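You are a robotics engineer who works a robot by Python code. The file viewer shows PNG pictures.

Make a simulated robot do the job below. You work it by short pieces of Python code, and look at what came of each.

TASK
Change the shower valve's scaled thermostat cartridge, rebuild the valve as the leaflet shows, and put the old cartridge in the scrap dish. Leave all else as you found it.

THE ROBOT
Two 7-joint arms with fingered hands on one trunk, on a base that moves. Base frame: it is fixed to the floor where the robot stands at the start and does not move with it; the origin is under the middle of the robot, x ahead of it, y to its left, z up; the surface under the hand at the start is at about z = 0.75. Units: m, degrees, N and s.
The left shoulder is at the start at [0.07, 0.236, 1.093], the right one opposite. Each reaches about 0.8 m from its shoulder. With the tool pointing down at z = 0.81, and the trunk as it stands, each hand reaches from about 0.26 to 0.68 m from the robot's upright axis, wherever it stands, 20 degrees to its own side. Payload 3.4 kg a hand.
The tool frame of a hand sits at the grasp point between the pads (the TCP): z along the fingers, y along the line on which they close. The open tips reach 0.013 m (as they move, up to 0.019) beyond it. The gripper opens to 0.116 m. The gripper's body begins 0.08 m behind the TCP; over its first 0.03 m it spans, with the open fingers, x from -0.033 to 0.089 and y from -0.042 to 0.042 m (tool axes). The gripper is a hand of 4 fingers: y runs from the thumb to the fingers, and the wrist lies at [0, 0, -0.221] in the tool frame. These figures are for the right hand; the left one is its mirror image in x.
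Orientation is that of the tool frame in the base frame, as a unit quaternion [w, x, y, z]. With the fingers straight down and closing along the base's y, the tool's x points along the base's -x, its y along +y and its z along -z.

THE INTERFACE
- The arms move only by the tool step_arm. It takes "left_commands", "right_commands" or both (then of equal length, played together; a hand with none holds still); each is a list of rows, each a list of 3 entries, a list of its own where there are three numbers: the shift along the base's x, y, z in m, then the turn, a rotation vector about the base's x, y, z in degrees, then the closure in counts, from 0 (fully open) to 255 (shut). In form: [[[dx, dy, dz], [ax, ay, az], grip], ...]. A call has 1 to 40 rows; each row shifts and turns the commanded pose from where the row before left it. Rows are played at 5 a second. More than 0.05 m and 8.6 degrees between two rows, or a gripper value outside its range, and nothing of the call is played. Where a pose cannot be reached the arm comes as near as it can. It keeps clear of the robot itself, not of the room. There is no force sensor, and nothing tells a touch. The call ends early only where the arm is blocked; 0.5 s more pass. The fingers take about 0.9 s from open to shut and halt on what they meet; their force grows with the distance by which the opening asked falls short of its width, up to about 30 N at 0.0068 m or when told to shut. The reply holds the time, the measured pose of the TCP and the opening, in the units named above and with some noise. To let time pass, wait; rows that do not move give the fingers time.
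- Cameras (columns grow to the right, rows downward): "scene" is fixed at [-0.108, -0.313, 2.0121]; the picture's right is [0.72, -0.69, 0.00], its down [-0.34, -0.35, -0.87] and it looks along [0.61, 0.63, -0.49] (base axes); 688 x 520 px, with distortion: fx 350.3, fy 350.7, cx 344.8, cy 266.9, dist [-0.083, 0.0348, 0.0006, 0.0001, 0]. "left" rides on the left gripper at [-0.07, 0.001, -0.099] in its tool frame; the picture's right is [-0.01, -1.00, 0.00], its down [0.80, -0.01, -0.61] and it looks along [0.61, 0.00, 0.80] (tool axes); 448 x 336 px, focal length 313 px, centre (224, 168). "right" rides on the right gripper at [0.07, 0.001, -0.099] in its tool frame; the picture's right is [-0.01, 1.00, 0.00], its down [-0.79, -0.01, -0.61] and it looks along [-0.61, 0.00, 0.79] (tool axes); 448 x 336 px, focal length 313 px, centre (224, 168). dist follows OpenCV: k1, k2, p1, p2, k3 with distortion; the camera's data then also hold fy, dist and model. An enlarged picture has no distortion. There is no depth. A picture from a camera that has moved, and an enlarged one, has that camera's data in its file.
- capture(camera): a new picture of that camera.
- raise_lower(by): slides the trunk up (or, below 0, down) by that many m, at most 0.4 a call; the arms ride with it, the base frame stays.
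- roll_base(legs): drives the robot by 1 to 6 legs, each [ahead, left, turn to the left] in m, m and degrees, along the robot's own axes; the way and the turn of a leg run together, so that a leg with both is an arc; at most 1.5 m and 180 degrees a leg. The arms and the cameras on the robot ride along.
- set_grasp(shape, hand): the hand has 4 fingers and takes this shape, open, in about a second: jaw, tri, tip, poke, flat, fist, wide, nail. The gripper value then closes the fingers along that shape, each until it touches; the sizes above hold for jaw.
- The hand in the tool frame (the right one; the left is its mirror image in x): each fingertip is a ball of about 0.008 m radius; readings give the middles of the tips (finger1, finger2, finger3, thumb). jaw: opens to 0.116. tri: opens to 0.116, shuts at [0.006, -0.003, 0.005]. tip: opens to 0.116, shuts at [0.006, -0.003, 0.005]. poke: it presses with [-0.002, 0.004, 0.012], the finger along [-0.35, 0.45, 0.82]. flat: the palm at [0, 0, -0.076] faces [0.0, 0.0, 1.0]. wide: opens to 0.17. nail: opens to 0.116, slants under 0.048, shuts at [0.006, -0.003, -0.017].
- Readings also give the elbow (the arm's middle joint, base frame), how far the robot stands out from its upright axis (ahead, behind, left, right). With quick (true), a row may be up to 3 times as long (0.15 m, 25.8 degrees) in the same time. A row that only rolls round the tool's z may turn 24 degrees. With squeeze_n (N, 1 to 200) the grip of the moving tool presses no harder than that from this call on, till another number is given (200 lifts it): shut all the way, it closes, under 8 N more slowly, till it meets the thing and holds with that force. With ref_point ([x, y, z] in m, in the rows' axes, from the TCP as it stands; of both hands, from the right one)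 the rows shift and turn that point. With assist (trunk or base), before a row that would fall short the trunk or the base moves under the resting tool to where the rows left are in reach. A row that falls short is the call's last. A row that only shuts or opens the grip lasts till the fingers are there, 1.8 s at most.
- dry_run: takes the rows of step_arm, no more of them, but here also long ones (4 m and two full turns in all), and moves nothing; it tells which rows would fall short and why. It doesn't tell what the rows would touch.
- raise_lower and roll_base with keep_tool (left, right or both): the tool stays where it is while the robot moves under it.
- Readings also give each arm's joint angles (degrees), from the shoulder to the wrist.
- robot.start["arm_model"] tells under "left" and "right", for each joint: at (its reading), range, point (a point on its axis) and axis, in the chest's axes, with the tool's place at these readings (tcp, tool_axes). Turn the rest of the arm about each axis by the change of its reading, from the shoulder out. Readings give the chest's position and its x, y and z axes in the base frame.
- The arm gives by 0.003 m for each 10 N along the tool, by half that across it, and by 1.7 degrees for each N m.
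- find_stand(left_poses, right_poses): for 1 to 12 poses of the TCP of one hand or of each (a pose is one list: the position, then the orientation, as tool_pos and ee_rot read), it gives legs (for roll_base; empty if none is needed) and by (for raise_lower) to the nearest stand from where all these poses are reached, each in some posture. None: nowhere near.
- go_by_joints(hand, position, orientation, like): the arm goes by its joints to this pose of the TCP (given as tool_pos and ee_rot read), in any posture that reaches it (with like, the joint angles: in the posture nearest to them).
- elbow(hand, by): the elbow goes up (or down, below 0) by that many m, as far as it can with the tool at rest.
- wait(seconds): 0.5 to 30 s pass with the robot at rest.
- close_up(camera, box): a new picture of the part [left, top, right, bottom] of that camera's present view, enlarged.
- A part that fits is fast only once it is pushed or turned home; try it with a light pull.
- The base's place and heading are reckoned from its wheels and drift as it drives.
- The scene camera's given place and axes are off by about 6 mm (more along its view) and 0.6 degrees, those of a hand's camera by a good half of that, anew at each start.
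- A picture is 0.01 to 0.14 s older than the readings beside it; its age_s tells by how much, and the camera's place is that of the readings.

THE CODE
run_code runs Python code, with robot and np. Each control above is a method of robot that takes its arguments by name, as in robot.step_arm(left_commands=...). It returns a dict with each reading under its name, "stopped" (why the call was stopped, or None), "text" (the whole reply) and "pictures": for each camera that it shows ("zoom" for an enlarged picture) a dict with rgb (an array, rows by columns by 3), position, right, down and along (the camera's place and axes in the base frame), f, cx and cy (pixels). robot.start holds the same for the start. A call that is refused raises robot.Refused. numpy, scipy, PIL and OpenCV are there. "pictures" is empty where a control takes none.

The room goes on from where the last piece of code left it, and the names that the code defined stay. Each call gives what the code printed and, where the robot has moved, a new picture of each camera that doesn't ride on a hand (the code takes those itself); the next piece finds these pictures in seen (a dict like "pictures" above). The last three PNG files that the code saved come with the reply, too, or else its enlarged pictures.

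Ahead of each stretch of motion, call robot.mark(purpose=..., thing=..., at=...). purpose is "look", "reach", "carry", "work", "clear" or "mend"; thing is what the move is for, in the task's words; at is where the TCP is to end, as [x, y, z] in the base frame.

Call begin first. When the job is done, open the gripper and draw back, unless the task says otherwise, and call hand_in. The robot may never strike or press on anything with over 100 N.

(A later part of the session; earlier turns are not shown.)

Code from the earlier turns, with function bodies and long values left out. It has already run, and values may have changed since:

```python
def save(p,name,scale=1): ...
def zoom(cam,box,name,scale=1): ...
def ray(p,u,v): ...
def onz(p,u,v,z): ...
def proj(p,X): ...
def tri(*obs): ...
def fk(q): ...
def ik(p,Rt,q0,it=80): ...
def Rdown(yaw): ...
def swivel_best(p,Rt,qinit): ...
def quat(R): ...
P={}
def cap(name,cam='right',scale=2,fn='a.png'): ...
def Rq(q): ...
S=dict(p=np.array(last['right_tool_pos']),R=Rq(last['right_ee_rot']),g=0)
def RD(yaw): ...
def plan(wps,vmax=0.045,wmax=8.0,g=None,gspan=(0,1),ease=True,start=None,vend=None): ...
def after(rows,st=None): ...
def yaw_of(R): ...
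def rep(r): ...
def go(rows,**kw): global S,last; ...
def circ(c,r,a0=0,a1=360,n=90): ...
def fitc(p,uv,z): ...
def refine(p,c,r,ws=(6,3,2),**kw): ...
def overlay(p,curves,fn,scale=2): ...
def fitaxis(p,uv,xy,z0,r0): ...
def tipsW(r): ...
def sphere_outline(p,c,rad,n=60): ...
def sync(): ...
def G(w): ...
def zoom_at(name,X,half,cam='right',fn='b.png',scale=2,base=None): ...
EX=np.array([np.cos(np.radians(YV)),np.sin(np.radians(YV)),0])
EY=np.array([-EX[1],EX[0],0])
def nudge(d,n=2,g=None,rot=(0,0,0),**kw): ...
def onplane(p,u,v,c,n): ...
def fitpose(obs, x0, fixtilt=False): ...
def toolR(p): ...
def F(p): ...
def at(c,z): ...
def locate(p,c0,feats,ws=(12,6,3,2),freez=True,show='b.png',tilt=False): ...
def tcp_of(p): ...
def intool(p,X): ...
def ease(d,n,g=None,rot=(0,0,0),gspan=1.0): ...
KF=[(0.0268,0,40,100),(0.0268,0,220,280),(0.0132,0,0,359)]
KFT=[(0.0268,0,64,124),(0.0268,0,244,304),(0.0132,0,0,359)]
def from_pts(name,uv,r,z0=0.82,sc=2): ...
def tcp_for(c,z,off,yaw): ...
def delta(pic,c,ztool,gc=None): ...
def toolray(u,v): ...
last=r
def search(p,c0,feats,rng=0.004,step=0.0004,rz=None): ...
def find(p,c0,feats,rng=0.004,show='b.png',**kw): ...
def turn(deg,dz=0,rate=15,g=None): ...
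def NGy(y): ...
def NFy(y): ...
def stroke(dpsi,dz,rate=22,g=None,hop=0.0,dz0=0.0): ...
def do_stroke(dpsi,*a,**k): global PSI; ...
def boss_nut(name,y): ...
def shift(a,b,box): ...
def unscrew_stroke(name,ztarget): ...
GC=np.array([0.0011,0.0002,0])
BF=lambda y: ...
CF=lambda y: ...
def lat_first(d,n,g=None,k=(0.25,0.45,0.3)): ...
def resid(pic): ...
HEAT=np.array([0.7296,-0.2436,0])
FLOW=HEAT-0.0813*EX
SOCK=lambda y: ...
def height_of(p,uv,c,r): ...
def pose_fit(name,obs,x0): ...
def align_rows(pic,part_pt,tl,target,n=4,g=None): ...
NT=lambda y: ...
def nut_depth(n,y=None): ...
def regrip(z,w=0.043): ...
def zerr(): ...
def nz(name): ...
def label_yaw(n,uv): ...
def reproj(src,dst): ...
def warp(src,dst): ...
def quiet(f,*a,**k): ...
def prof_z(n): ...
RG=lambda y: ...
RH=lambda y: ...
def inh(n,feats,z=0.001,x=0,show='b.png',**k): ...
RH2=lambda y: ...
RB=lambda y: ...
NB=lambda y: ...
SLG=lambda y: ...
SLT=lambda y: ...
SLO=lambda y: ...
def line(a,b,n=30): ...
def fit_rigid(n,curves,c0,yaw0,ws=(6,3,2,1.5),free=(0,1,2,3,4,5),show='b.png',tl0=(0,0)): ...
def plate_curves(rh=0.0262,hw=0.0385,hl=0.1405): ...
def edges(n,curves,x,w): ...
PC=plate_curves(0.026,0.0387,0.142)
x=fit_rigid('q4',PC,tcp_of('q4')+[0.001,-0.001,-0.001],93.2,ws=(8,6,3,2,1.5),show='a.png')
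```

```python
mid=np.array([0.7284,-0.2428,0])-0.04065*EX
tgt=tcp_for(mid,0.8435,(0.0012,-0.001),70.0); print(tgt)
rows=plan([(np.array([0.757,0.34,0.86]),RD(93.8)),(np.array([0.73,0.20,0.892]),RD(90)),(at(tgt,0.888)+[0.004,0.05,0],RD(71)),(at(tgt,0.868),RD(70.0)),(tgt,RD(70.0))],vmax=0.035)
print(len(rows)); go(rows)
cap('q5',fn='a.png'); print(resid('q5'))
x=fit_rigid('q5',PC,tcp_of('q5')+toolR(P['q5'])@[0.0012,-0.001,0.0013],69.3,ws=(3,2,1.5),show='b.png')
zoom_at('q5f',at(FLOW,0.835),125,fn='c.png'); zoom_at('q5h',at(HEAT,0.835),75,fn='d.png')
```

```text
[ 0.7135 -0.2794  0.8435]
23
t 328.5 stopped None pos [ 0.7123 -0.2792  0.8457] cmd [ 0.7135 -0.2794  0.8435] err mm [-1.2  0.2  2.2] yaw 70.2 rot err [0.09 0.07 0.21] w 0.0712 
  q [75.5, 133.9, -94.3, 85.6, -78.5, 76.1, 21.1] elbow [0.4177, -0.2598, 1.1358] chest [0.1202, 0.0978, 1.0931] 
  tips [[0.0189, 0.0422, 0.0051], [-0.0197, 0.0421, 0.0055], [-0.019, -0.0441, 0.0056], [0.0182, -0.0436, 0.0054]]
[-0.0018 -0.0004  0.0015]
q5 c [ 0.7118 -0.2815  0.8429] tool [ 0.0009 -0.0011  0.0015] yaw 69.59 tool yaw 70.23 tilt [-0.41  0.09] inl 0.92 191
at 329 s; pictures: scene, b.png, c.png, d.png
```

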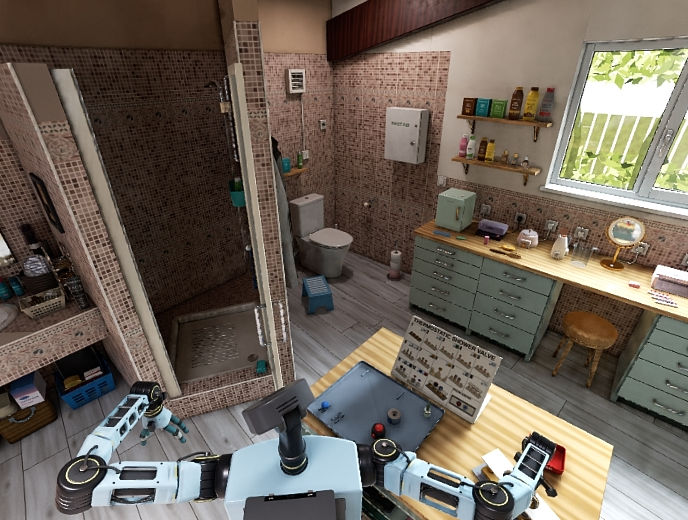

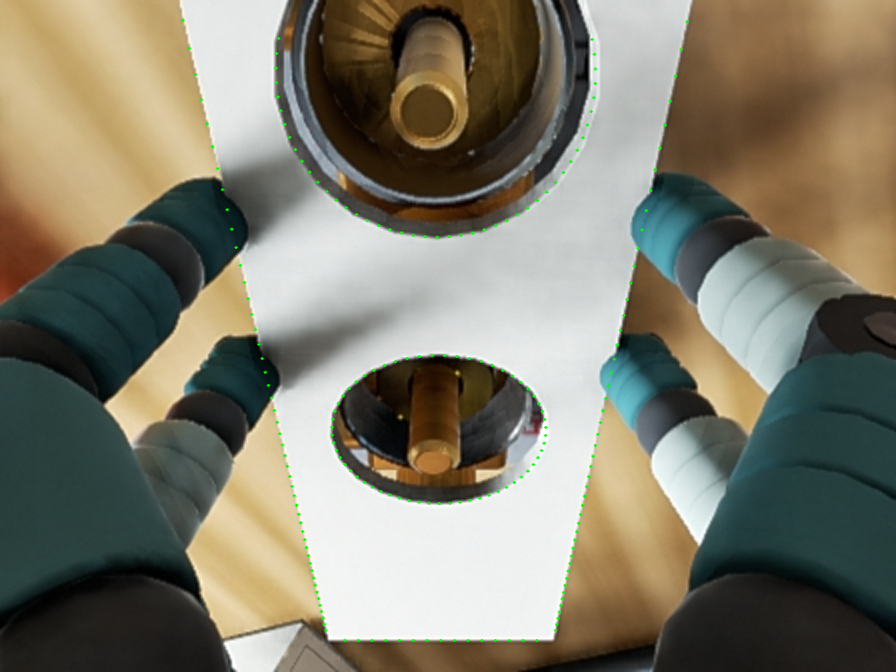

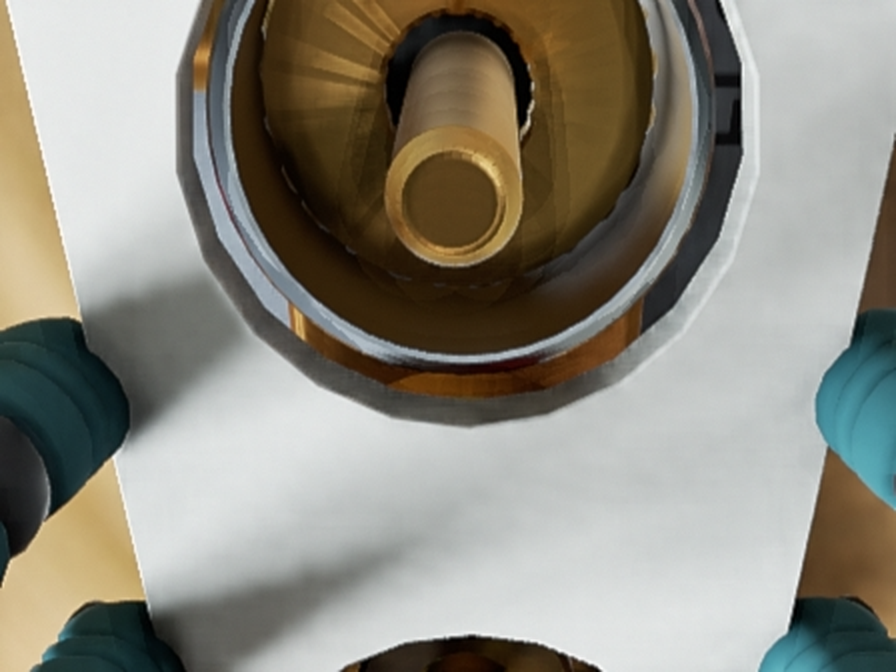

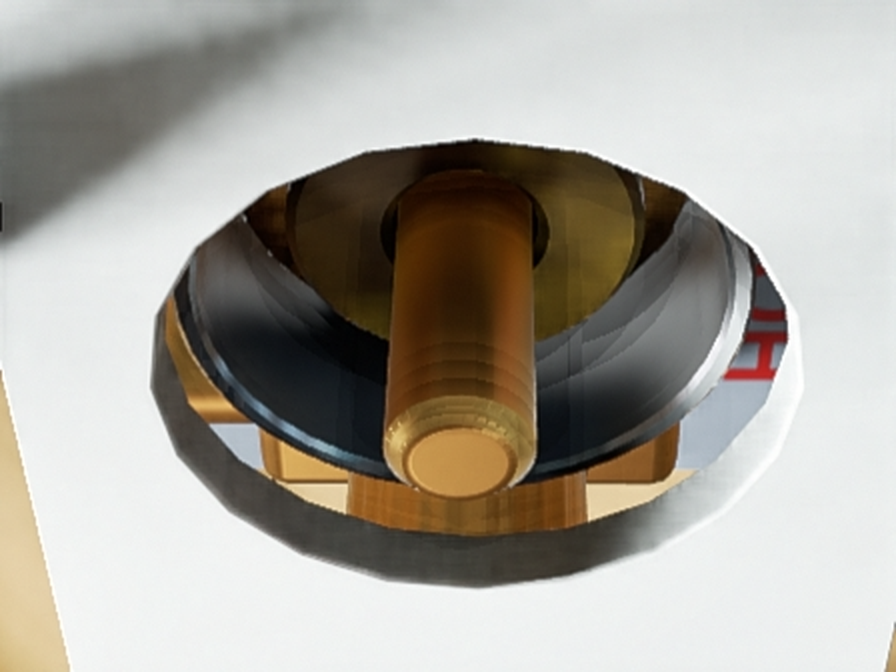

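```python
ex=np.array([np.cos(x[3]),np.sin(x[3]),0]); hH=x[:3]+0.0406*ex; hF=x[:3]-0.0406*ex
y=69.3
f_uv=[(208,30),(205,90),(213,170),(240,245),(290,302),(350,345),(410,364),(470,371),(540,362),(600,335),(650,290),(690,225),(712,150),(715,80),(707,20)]
h_uv=[(174,290),(187,340),(215,390),(262,430),(320,462),(380,481),(545,479),(600,464),(660,437),(715,392),(745,335),(757,285)]
for nm,n,uv,h in [('FLOW','q5f',f_uv,hF),('HEAT','q5h',h_uv,hH)]:
    c,r,sd=fitc(F(n),np.array(uv)/2,0.8313); c2=from_pts(n,uv,0.0252)
    print(nm,c,round(r,4),round(sd*1000,2),'sleeve-hole mm',np.round(1000*np.array([(c-h)@EX,(c-h)@EY]),2),'| by size',c2,np.round(1000*np.array([(c2-h)@EX,(c2-h)@EY]),2))
    cc=locate(n,c,[(0.0252,0,y-100,y+100)],ws=(3,2,1.5),show=nm+'.png'); print(np.round(1000*np.array([(cc-h)@EX,(cc-h)@EY]),2))
    st=find(n,at(c,0.8485),CF(y)[:2],show=None); print('stem',np.round(1000*np.array([(st-h)@EX,(st-h)@EY]),2))
```

```text
FLOW [ 0.6983 -0.3198  0.8313] 0.0256 0.22 sleeve-hole mm [ 0.04 -0.72] | by size [ 0.6981 -0.3202  0.8331] [-0.45 -0.68]
centre [ 0.6986 -0.3193  0.8316] tool [ 0.041  -0.0015  0.0127] inliers 0.95 56 
[ 0.54 -0.79]
centre [ 0.6987 -0.3195  0.849 ] tool [ 0.0411 -0.0016 -0.0047] inliers 0.83 202 
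stem [ 0.38 -0.94]
HEAT [ 0.7272 -0.2433  0.8313] 0.0253 0.2 sleeve-hole mm [ 0.63 -1.11] | by size [ 0.7271 -0.2436  0.8317] [ 0.24 -1.1 ]
centre [ 0.7276 -0.2424  0.8305] tool [-0.0412 -0.0028  0.014 ] inliers 0.96 53 
[ 1.55 -1.18]
centre [ 0.7288 -0.2394  0.8446] tool [-0.0445 -0.0029 -0.0001] inliers 0.82 145 
stem [ 4.81 -1.25]
at 329 s; pictures: FLOW.png, HEAT.png
```

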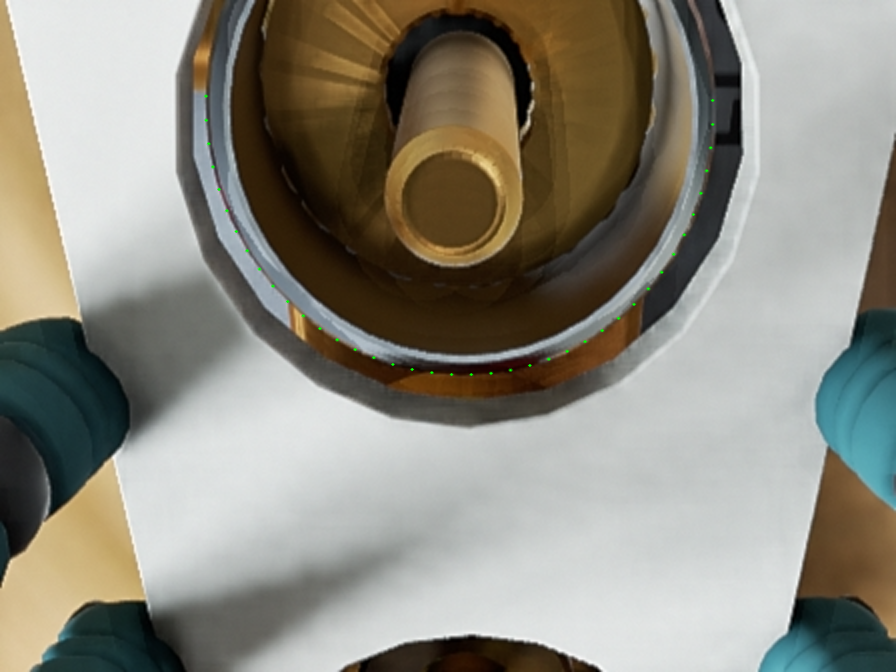

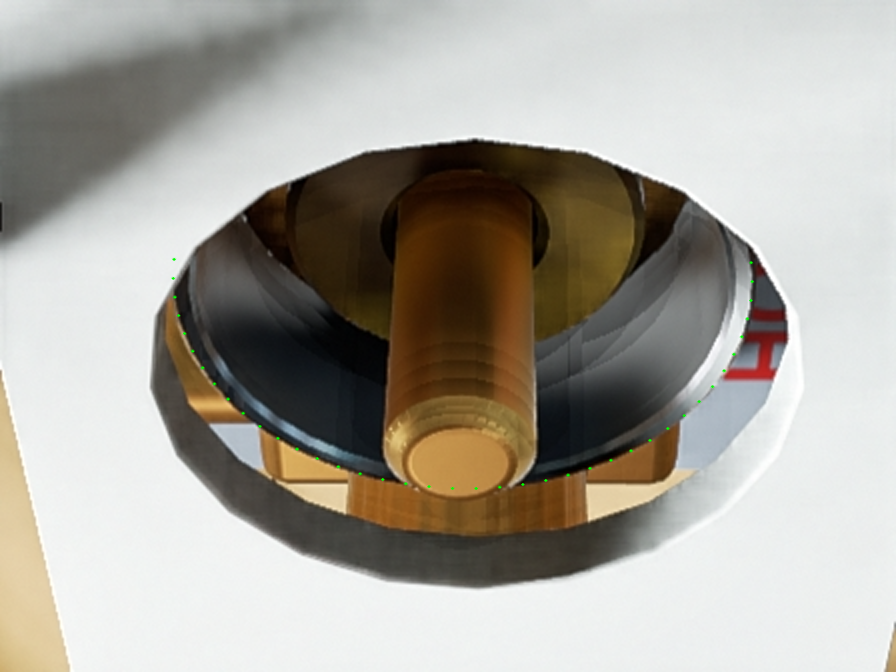

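```python
def plate_check(n):
    cap(n,fn=None); 
    x=fit_rigid(n,PC,tcp_of(n)+toolR(P[n])@[0.0009,-0.0011,0.0015],69.4,ws=(3,2,1.5),show='a.png')
    zoom_at(n+'f',at(FLOW,0.835),125,fn=None); zoom_at(n+'h',at(HEAT,0.835),75,fn=None)
    ex=np.array([np.cos(x[3]),np.sin(x[3]),0]); out=[]
    for nm,nn,h,fn in [('FLOW',n+'f',x[:3]-0.0406*ex,'b.png'),('HEAT',n+'h',x[:3]+0.0406*ex,'c.png')]:
        cc=quiet(locate,nn,at(h,0.8315),[(0.0252,0,69.3-95,69.3+95)],ws=(6,3,2,1.5),freez=False,show=fn); out.append(cc-h)
        print(nm,'sleeve-hole',np.round(1000*np.array([(cc-h)@EX,(cc-h)@EY]),2))
    print('resid',resid(n)); return x,out
go(ease(0.0003*EX-0.0005*EY+np.array([0,0,-0.004]),3,rot=(0,0,-0.25)))
x,o=plate_check('q6')
```

```text
t 329.5 stopped None pos [ 0.7137 -0.2794  0.8404] cmd [ 0.7141 -0.2793  0.8395] err mm [-0.4 -0.1  0.9] yaw 70.2 rot err [0.09 0.07 0.46] w 0.0712 
  q [75.7, 133.4, -95.1, 85.2, -78.5, 75.5, 21.2] elbow [0.417, -0.2582, 1.1339] chest [0.1203, 0.0978, 1.0931] 
  tips [[0.0189, 0.0422, 0.0051], [-0.0197, 0.0421, 0.0055], [-0.019, -0.0441, 0.0056], [0.0182, -0.0436, 0.0054]]
q6 c [ 0.7149 -0.2813  0.8382] tool [ 0.0009 -0.0011  0.0016] yaw 69.39 tool yaw 70.05 tilt [-0.54  0.18] inl 0.94 192
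FLOW sleeve-hole [-0.42  0.25]
HEAT sleeve-hole [ 1.3  -0.54]
resid [-0.0001 -0.0005  0.0006]
at 330 s; pictures: scene, a.png, b.png, c.png
```

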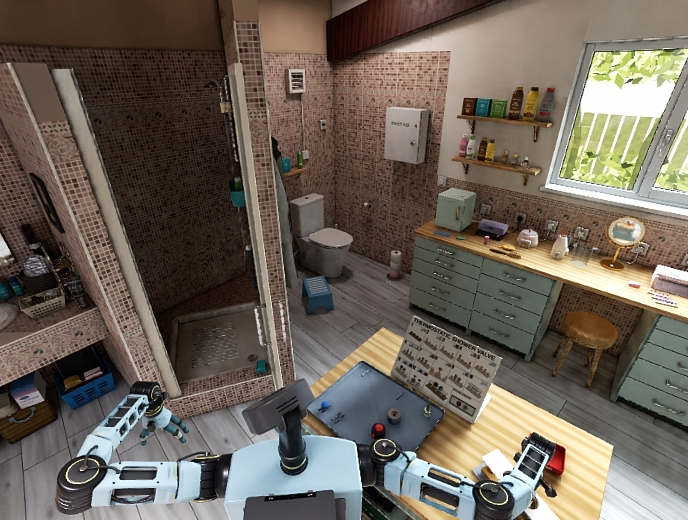

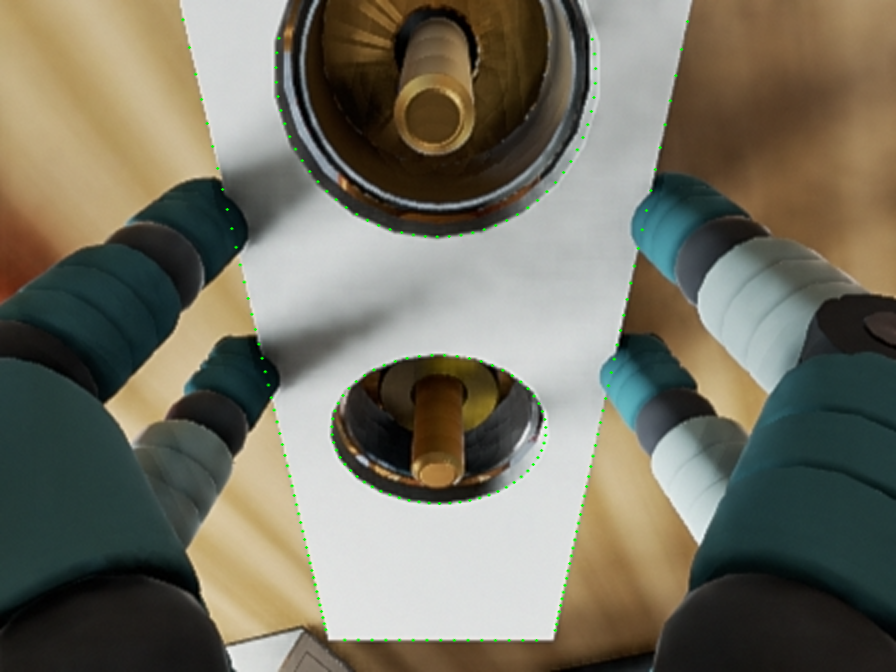

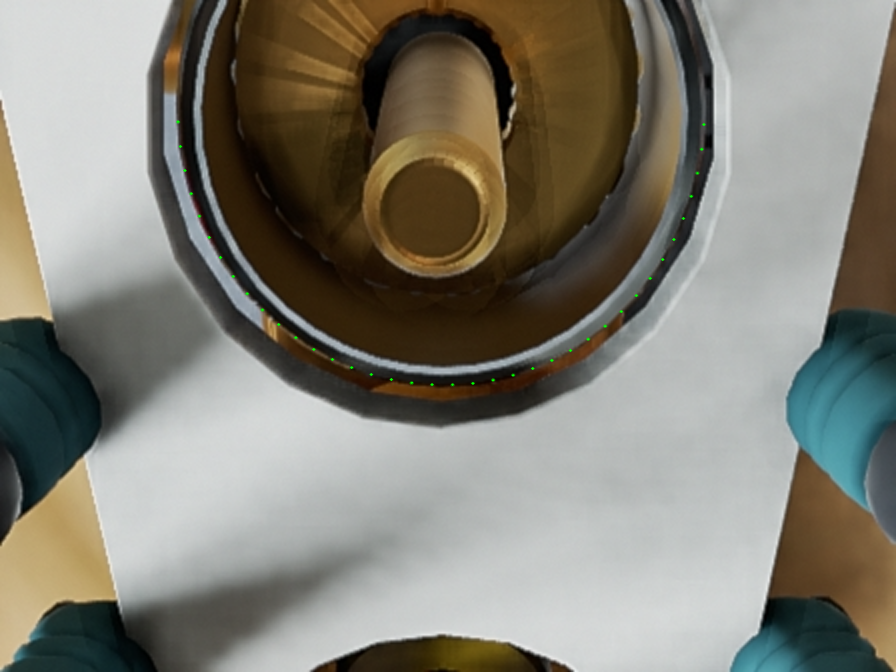

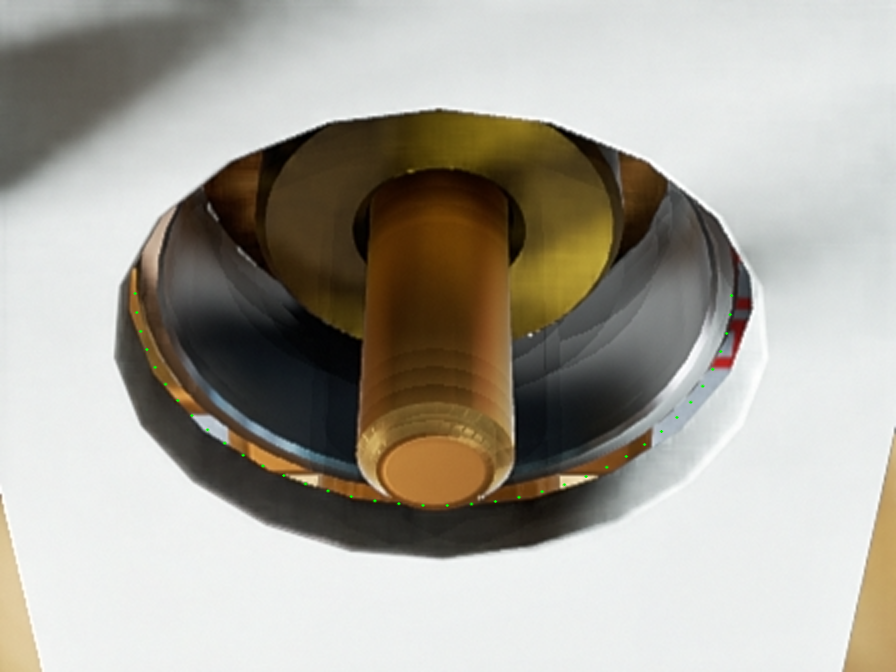

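```python
go(lat_first(-0.0003*EX+np.array([0,0,-0.0138]),6))
cap('q7',fn=None); 
x=fit_rigid('q7',PC[2:],tcp_of('q7')+toolR(P['q7'])@[0.0009,-0.0011,0.0015],69.4,ws=(3,2,1.5),show='a.png',free=(0,1,2,3))
print(resid('q7'))
x3=fit_rigid('p3',PC[2:],tcp_of('p3')+toolR(P['p3'])@[0.0009,0.0011,0.0015],69.1,ws=(4,3,2,1.5),show='b.png',free=(0,1,2,3))
```

```text
t 331.0 stopped None pos [ 0.7124 -0.2791  0.8266] cmd [ 0.714  -0.2795  0.8257] err mm [-1.6  0.4  0.9] yaw 70.2 rot err [ 0.07 -0.09  0.46] w 0.0711 
  q [76.3, 132.7, -97.5, 84.9, -78.6, 73.4, 21.0] elbow [0.421, -0.257, 1.1296] chest [0.1203, 0.0978, 1.0931] 
  tips [[0.0189, 0.0422, 0.0051], [-0.0197, 0.0421, 0.0055], [-0.019, -0.0441, 0.0056], [0.0182, -0.0436, 0.0054]]
q7 c [ 0.7133 -0.2803  0.8243] tool [ 0.001  -0.0011  0.0017] yaw 69.47 tool yaw 70.16 tilt [0. 0.] inl 0.98 101
[-0.0015  0.0005  0.0006]
p3 c [ 0.7123 -0.2803  0.8245] tool [0.0017 0.0009 0.0018] yaw 69.12 tool yaw 69.09 tilt [0. 0.] inl 0.96 101
at 331 s; pictures: scene, a.png, b.png
```

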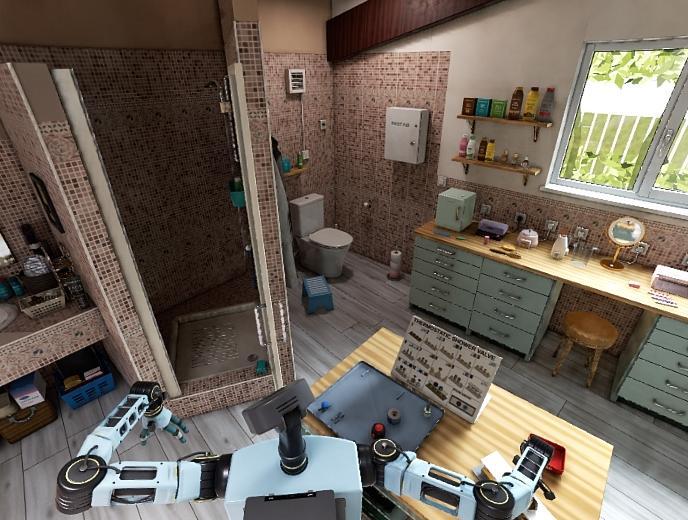

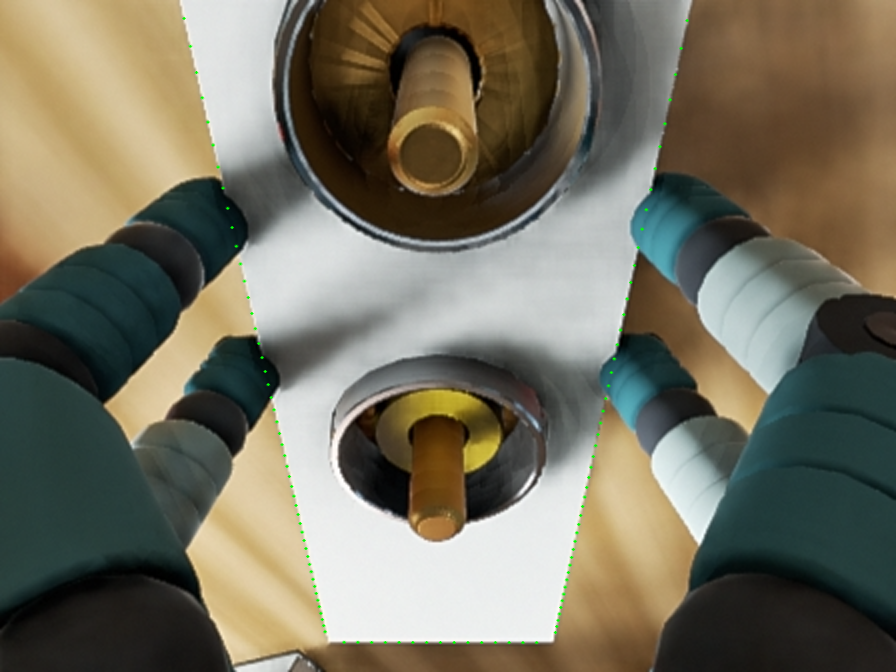

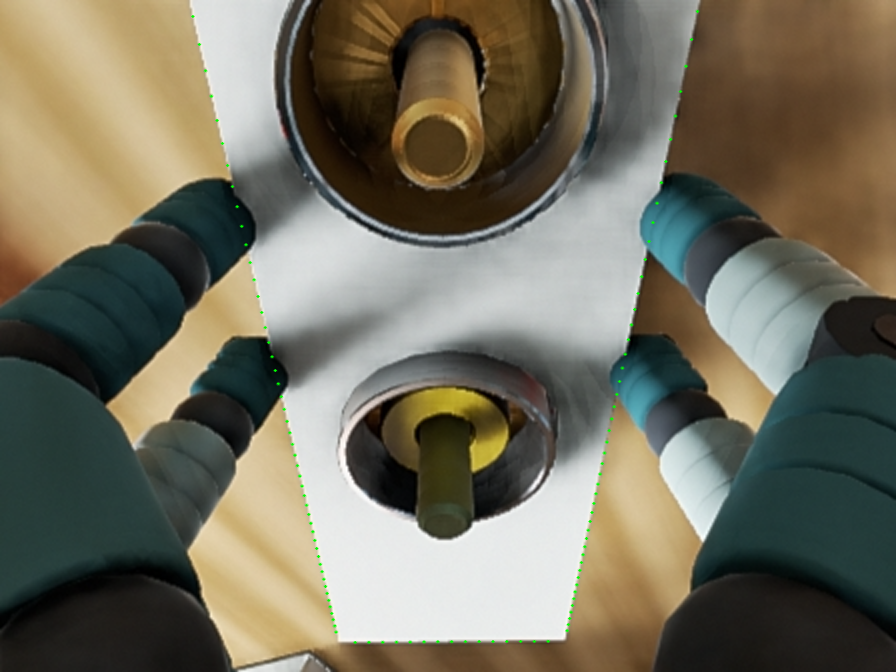

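```python
go([[[0,0,-0.0006],[0,0,0],255]])
robot.mark(purpose='clear',thing='plate',at=[0.714,-0.2795,0.875])
go([[[0,0,0],[0,0,0],G(0.092)]])
cap('q8',fn=None)
x=fit_rigid('q8',PC[2:],x[:3],69.4,ws=(4,3,2,1.5),show='c.png',free=(0,1,2,3))
kc=np.array([0.6826,0.2160,0.791])
tgt=tcp_for(kc,0.817,GC,93.8)
robot.mark(purpose='reach',thing='chrome knob',at=list(map(float,tcp_for(kc,0.779,GC,93.8))))
rows=plan([(S['p']+[0,0,0.046],S['R']),(np.array([0.708,-0.16,0.89]),RD(76)),(at(tgt,0.865)+[0.003,-0.06,0],RD(92)),(tgt,RD(93.8))],g=G(0.066),gspan=(0.35,0.8))
print(len(rows)); go(rows)
cap('b1',fn='a.png'); print(resid('b1')); print(KF,KFT)
zoom_at('b1h',kc,100,fn=None)
KA=lambda y:[(0.0268,0,0,359),(0.0132,0,0,359)]
c=find('b1h',kc,KA(93.8),show='b.png')
```

```text
t 331.7 stopped None pos [ 0.7121 -0.2787  0.8264] cmd [ 0.714  -0.2795  0.8251] err mm [-1.9  0.8  1.3] yaw 70.2 rot err [ 0.13 -0.19  0.46] w 0.0711 
  q [76.3, 132.8, -97.6, 85.0, -78.6, 73.3, 21.1] elbow [0.421, -0.257, 1.1296] chest [0.1201, 0.0978, 1.0931] 
  tips [[0.0189, 0.0422, 0.0051], [-0.0197, 0.0421, 0.0055], [-0.019, -0.0441, 0.0056], [0.0182, -0.0436, 0.0054]]
t 332.7 stopped None pos [ 0.7134 -0.2785  0.8267] cmd [ 0.714  -0.2795  0.8251] err mm [-0.6  1.   1.6] yaw 70.2 rot err [0.09 0.07 0.46] w 0.0938 
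  q [76.3, 132.8, -97.6, 85.0, -78.7, 73.3, 21.2] elbow [0.421, -0.257, 1.1296] chest [0.1201, 0.0979, 1.0931] 
  tips [[0.0191, 0.0533, 0.0049], [-0.0197, 0.0538, 0.0048], [-0.0185, -0.0551, 0.005], [0.0188, -0.0544, 0.0049]]
q8 c [ 0.713  -0.2804  0.8232] tool [ 0.0009 -0.0012  0.0014] yaw 69.5 tool yaw 70.24 tilt [0. 0.] inl 0.97 111
15
t 336.7 stopped None pos [0.6815 0.2164 0.8197] cmd [0.6827 0.2171 0.817 ] err mm [-1.2 -0.7  2.7] yaw 93.7 rot err [-0.   -0.   -0.07] w 0.0659 
  q [63.5, 74.1, -69.2, 105.1, -98.0, 87.1, 77.5] elbow [0.6045, -0.0809, 1.06] chest [0.1197, 0.098, 1.0972] 
  tips [[0.019, 0.0417, 0.0043], [-0.0186, 0.0412, 0.0056], [-0.0186, -0.0411, 0.0048], [0.0176, -0.041, 0.004]]
[-0.0018 -0.0009  0.0027]
[(0.0268, 0, 40, 100), (0.0268, 0, 220, 280), (0.0132, 0, 0, 359)] [(0.0268, 0, 64, 124), (0.0268, 0, 244, 304), (0.0132, 0, 0, 359)]
centre [0.6836 0.2155 0.7907] tool [ 0.0007 -0.0033  0.0291] inliers 0.93 187
at 337 s; pictures: scene, c.png, a.png, b.png
```

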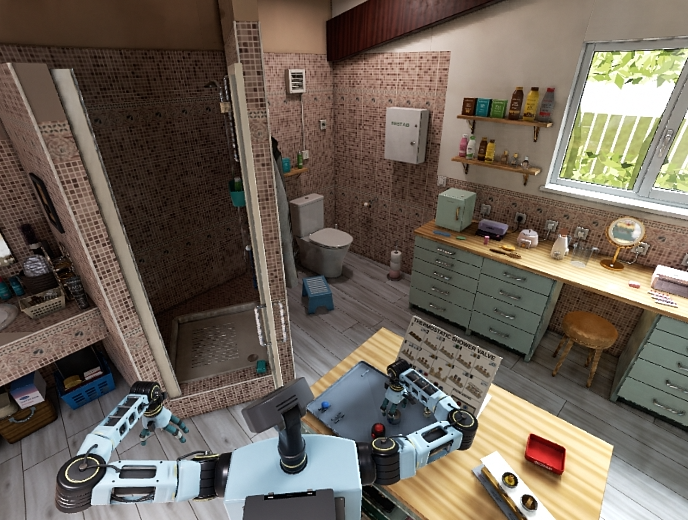

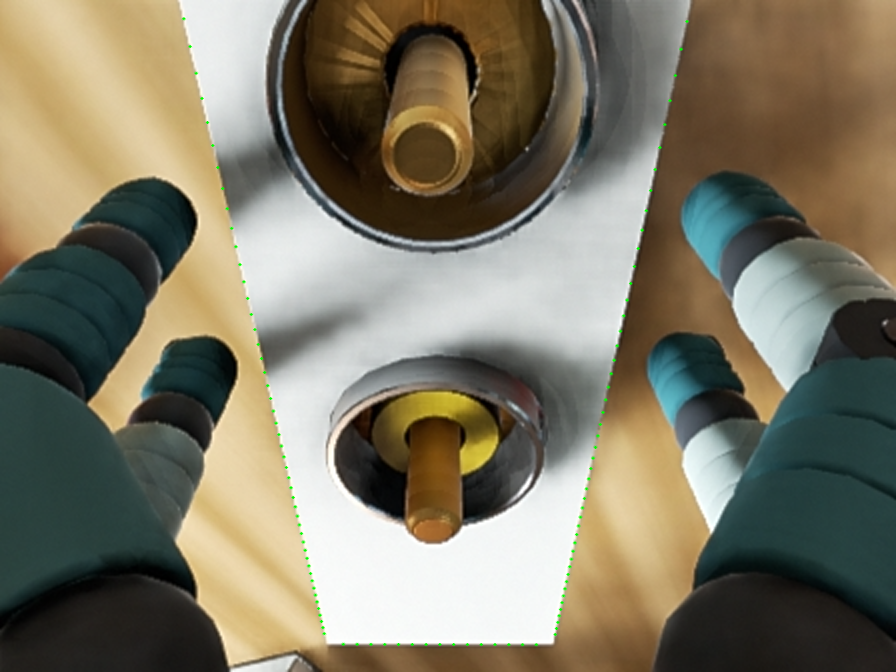

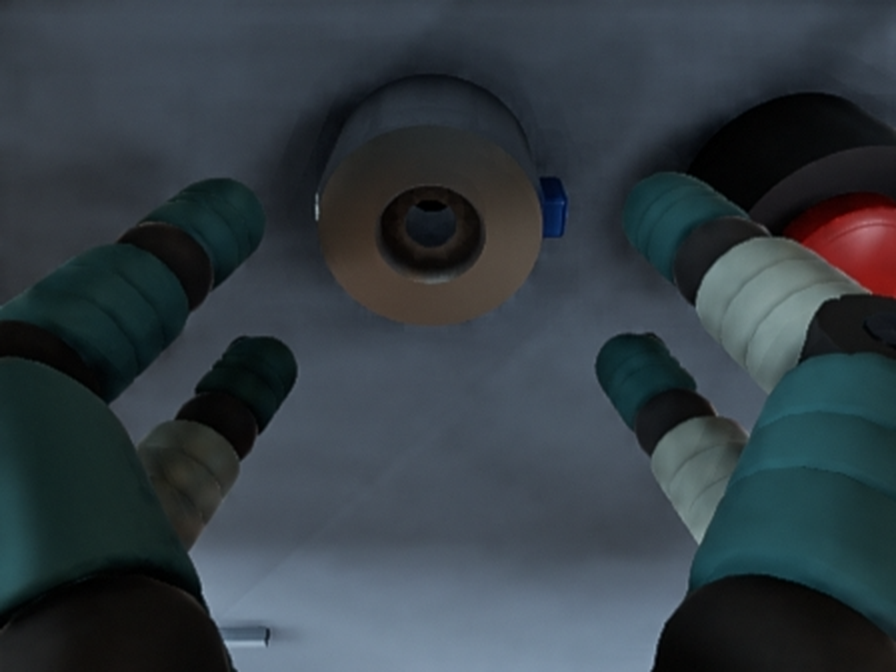

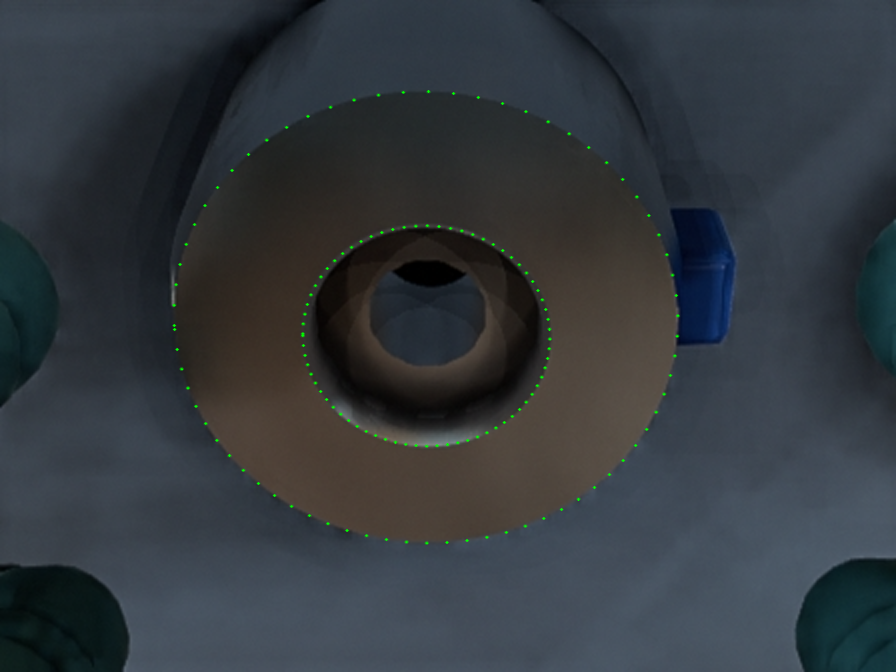

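```python
d=delta('b1h',c,-0.012,gc=(0.0008,0.0002))+np.array([-0.001,-0.0004,0.0015]); print(d)
go(lat_first(d,6,g=G(0.062))+[[[0,0,0],[0,0,0],255]],squeeze_n=20)
cap('b2',fn='a.png'); print(resid('b2'))
zoom_at('b2h',tcp_of('b2')+[0,0,0.002],125,fn=None)
c=inh('b2h',KFT,z=-0.012,show='b.png')
for n in ['c2z','c3z']:
    print(n,tcp_of(n)); inh(n,KF,z=-0.012,show='c.png' if n=='c2z' else None)
```

```text
[ 0.0024 -0.     -0.0396]
t 339.7 stopped None pos [0.6839 0.2171 0.7794] cmd [0.6851 0.2171 0.7774] err mm [-1.2  0.   2. ] yaw 93.7 rot err [-0.   -0.   -0.07] w 0.0393 
  q [64.4, 72.7, -76.2, 102.2, -99.6, 81.0, 77.0] elbow [0.6078, -0.073, 1.0539] chest [0.12, 0.0993, 1.0923] 
  tips [[0.0189, 0.0277, 0.0041], [-0.0181, 0.0262, 0.0047], [-0.0193, -0.0244, 0.0038], [0.0192, -0.0266, 0.0036]]
[-0.0014 -0.0004  0.0015]
centre [0.6828 0.2147 0.7907] tool [ 0.0016  0.0009 -0.0124] inliers 0.85 131 
c2z [ 0.7001 -0.3184  0.8493]
centre [ 0.6998 -0.3196  0.8618] tool [ 0.0012 -0.0002 -0.0125] inliers 0.97 121 
c3z [ 0.6995 -0.3176  0.8954]
centre [ 0.6993 -0.3179  0.9069] tool [ 0.0004  0.0001 -0.0116] inliers 0.96 146
at 340 s; pictures: scene, a.png, b.png, c.png
```

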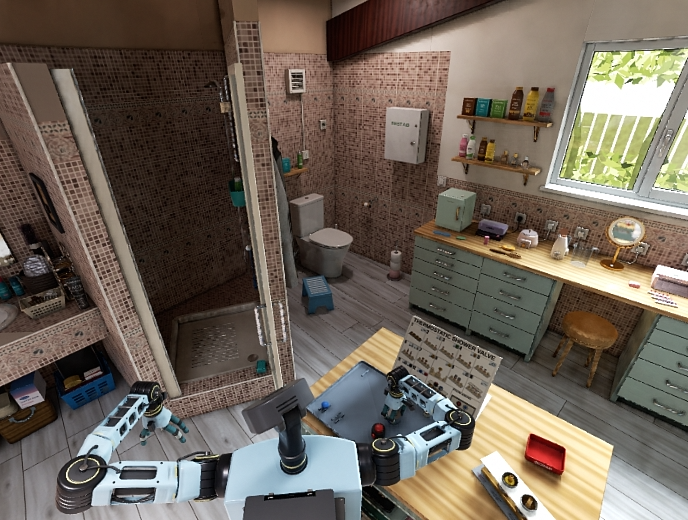

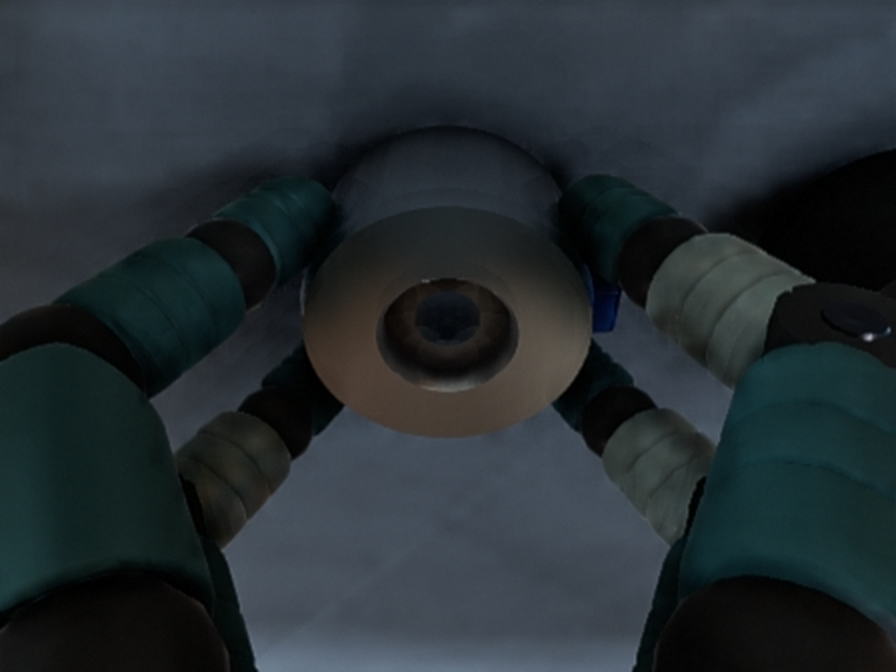

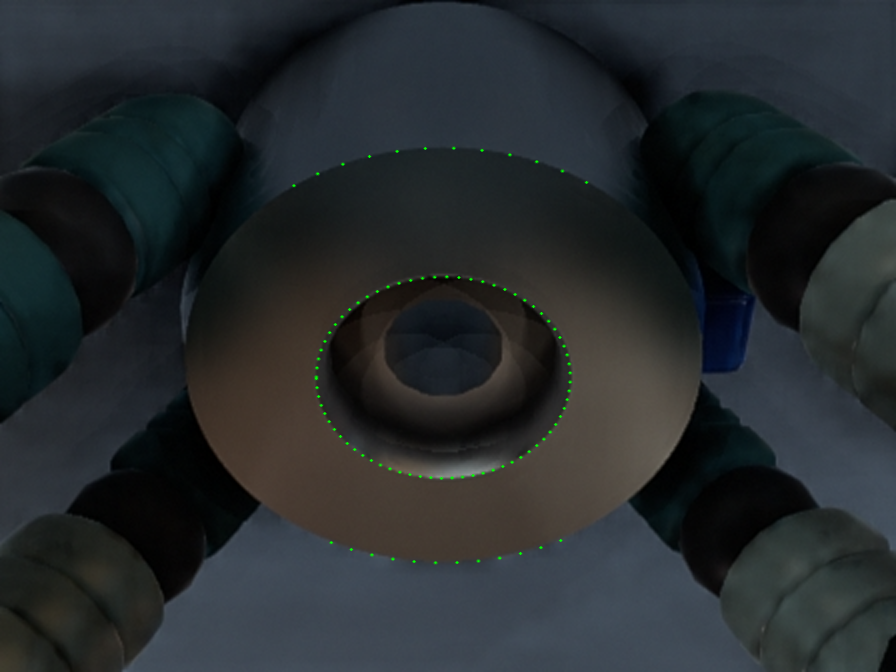

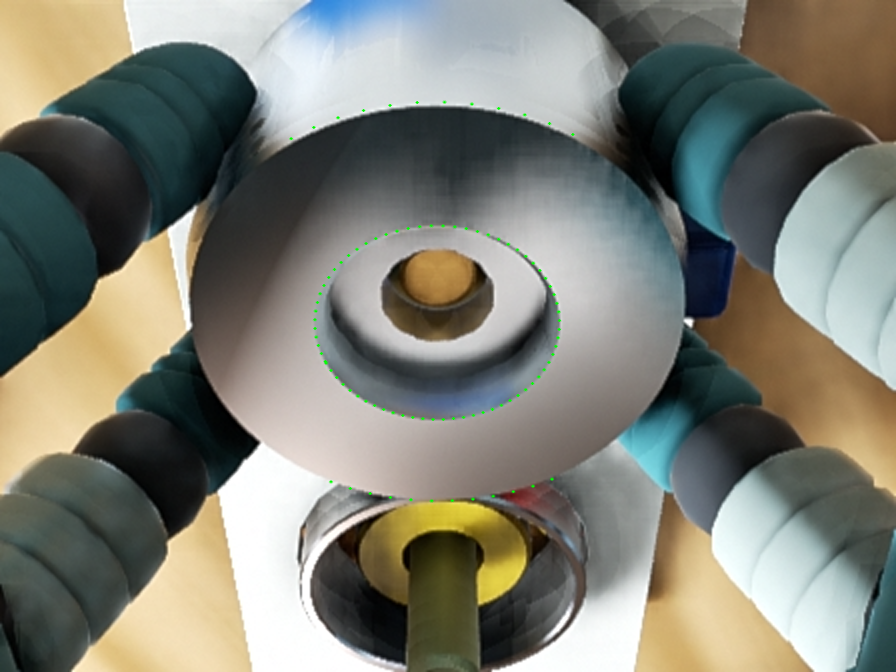

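```python
robot.mark(purpose='carry',thing='chrome knob',at=[0.700,-0.3184,0.849])
FL=np.array([0.7284,-0.2428,0])-0.0813*EX
tgt=tcp_for(FL,0.884,(0.0012,0.0007),69.3); print(tgt)
rows=plan([(S['p']+[0,-0.002,0.04],S['R']),(np.array([0.69,0.10,0.875]),RD(88)),(at(tgt,0.90)+[0.002,0.05,0],RD(70)),(tgt,RD(69.3))],vmax=0.042)
print(len(rows)); go(rows)
cap('b3',fn='a.png'); print(resid('b3'))
zoom_at('b3h',tcp_of('b3')-[0,0,0.012],140,fn=None)
KT=lambda y:[(0.0268,0,0,359),(0.0132,0,0,359),(0.029,-0.0335,y+140,y+220)]
c=inh('b3h',KT(69.3),z=-0.012,x=0.0012,show='b.png',tilt=True)
zoom_at('b3s',at(FL,0.835),70,fn='c.png')
```

```text
[ 0.7007 -0.318   0.884 ]
17
t 344.7 stopped None pos [ 0.6993 -0.317   0.8836] cmd [ 0.7007 -0.318   0.884 ] err mm [-1.4  1.  -0.4] yaw 69.3 rot err [ 0.16 -0.03  0.02] w 0.0388 
  q [75.9, 136.7, -90.5, 80.8, -78.0, 81.6, 15.2] elbow [0.4032, -0.2612, 1.1434] chest [0.1199, 0.0971, 1.0982] 
  tips [[0.0189, 0.0277, 0.0041], [-0.0188, 0.0265, 0.0046], [-0.0193, -0.0244, 0.0038], [0.0185, -0.026, 0.0036]]
[-0.0023  0.0009 -0.0015]
centre [ 0.6965 -0.318   0.8936] tool [ 0.0011  0.0008 -0.0121] inliers 0.91 225 ('tilt', array([-0. , -0.7]))
at 345 s; pictures: scene, a.png, b.png, c.png
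```

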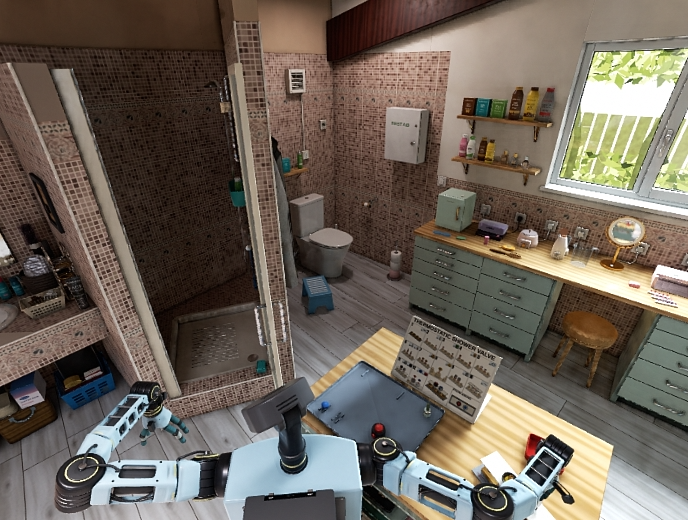

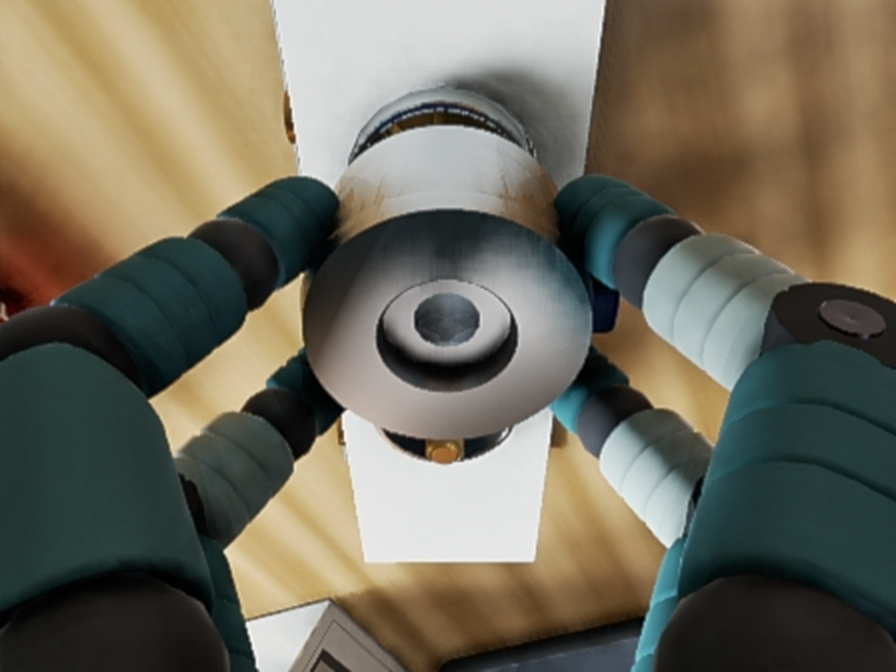

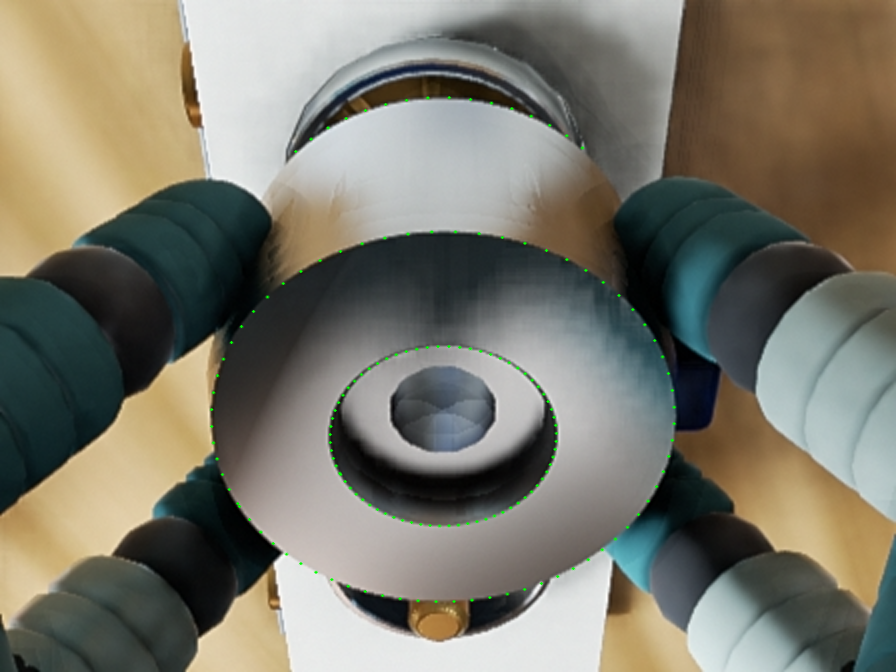

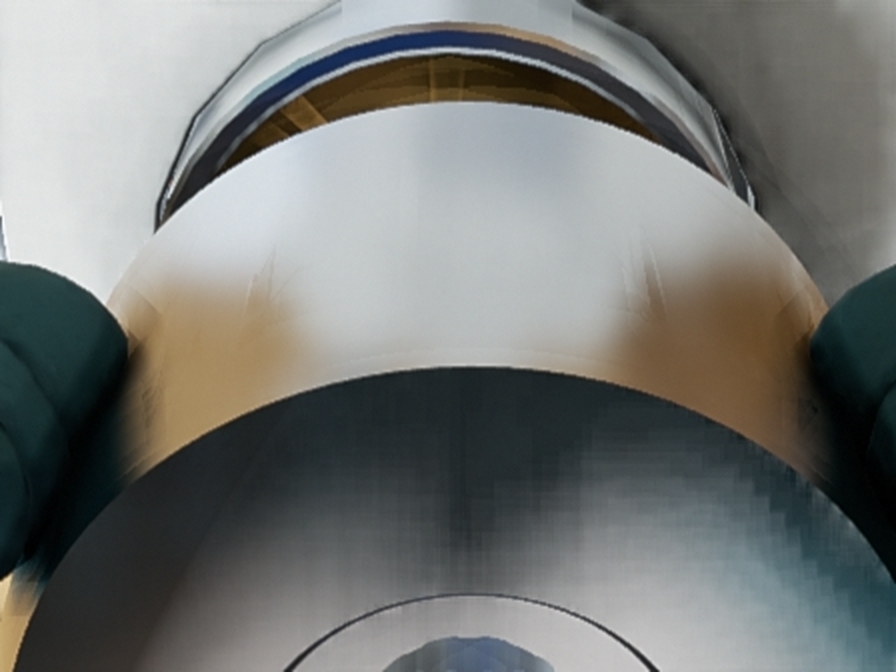

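```python
hw,hl=0.0387,0.142
PV=[line([-0.098,hw,0],[-0.062,hw,0],30),line([-0.098,-hw,0],[-0.062,-hw,0],30),line([0.06,hw,0],[0.138,hw,0],30),line([0.06,-hw,0],[0.138,-hw,0],30),line([hl,-0.033,0],[hl,0.033,0],25),circ([-0.0406,0,0],0.026,115,245,40)]
xp=fit_rigid('b3',PV,[0.7115,-0.2805,0.823],69.4,ws=(6,4,2,1.5),show='a.png',free=(0,1,2,3))
ex=np.array([np.cos(xp[3]),np.sin(xp[3]),0]); hF=xp[:3]-0.0406*ex
zs=xp[2]+0.0075
sl=locate('b3s',at(hF,zs),[(0.0247,0,69.3+110,69.3+250),(0.0234,0,69.3+125,69.3+235)],ws=(8,4,2),freez=False,show='b.png')
bot=c-0.0335*np.array([-0.0122,0,1])
for nm,v in [('hole',hF),('sleeve',sl)]: print(nm,'- knob top',np.round(1000*np.array([(v-c)@EX,(v-c)@EY,(v-c)[2]]),2),' - knob foot',np.round(1000*np.array([(v-bot)@EX,(v-bot)@EY]),2))
```

```text
b3 c [ 0.712  -0.2802  0.8228] tool [-0.0397 -0.0003  0.0588] yaw 69.48 tool yaw 69.31 tilt [0. 0.] inl 0.97 152
centre [ 0.6983 -0.3179  0.8303] tool [ 0.0004 -0.0008  0.0512] inliers 0.86 43 
hole - knob top [  0.26  -1.27 -70.8 ]  - knob foot [ 0.11 -0.89]
sleeve - knob top [  0.76  -1.65 -63.3 ]  - knob foot [ 0.62 -1.27]
at 345 s; pictures: a.png, b.png
```

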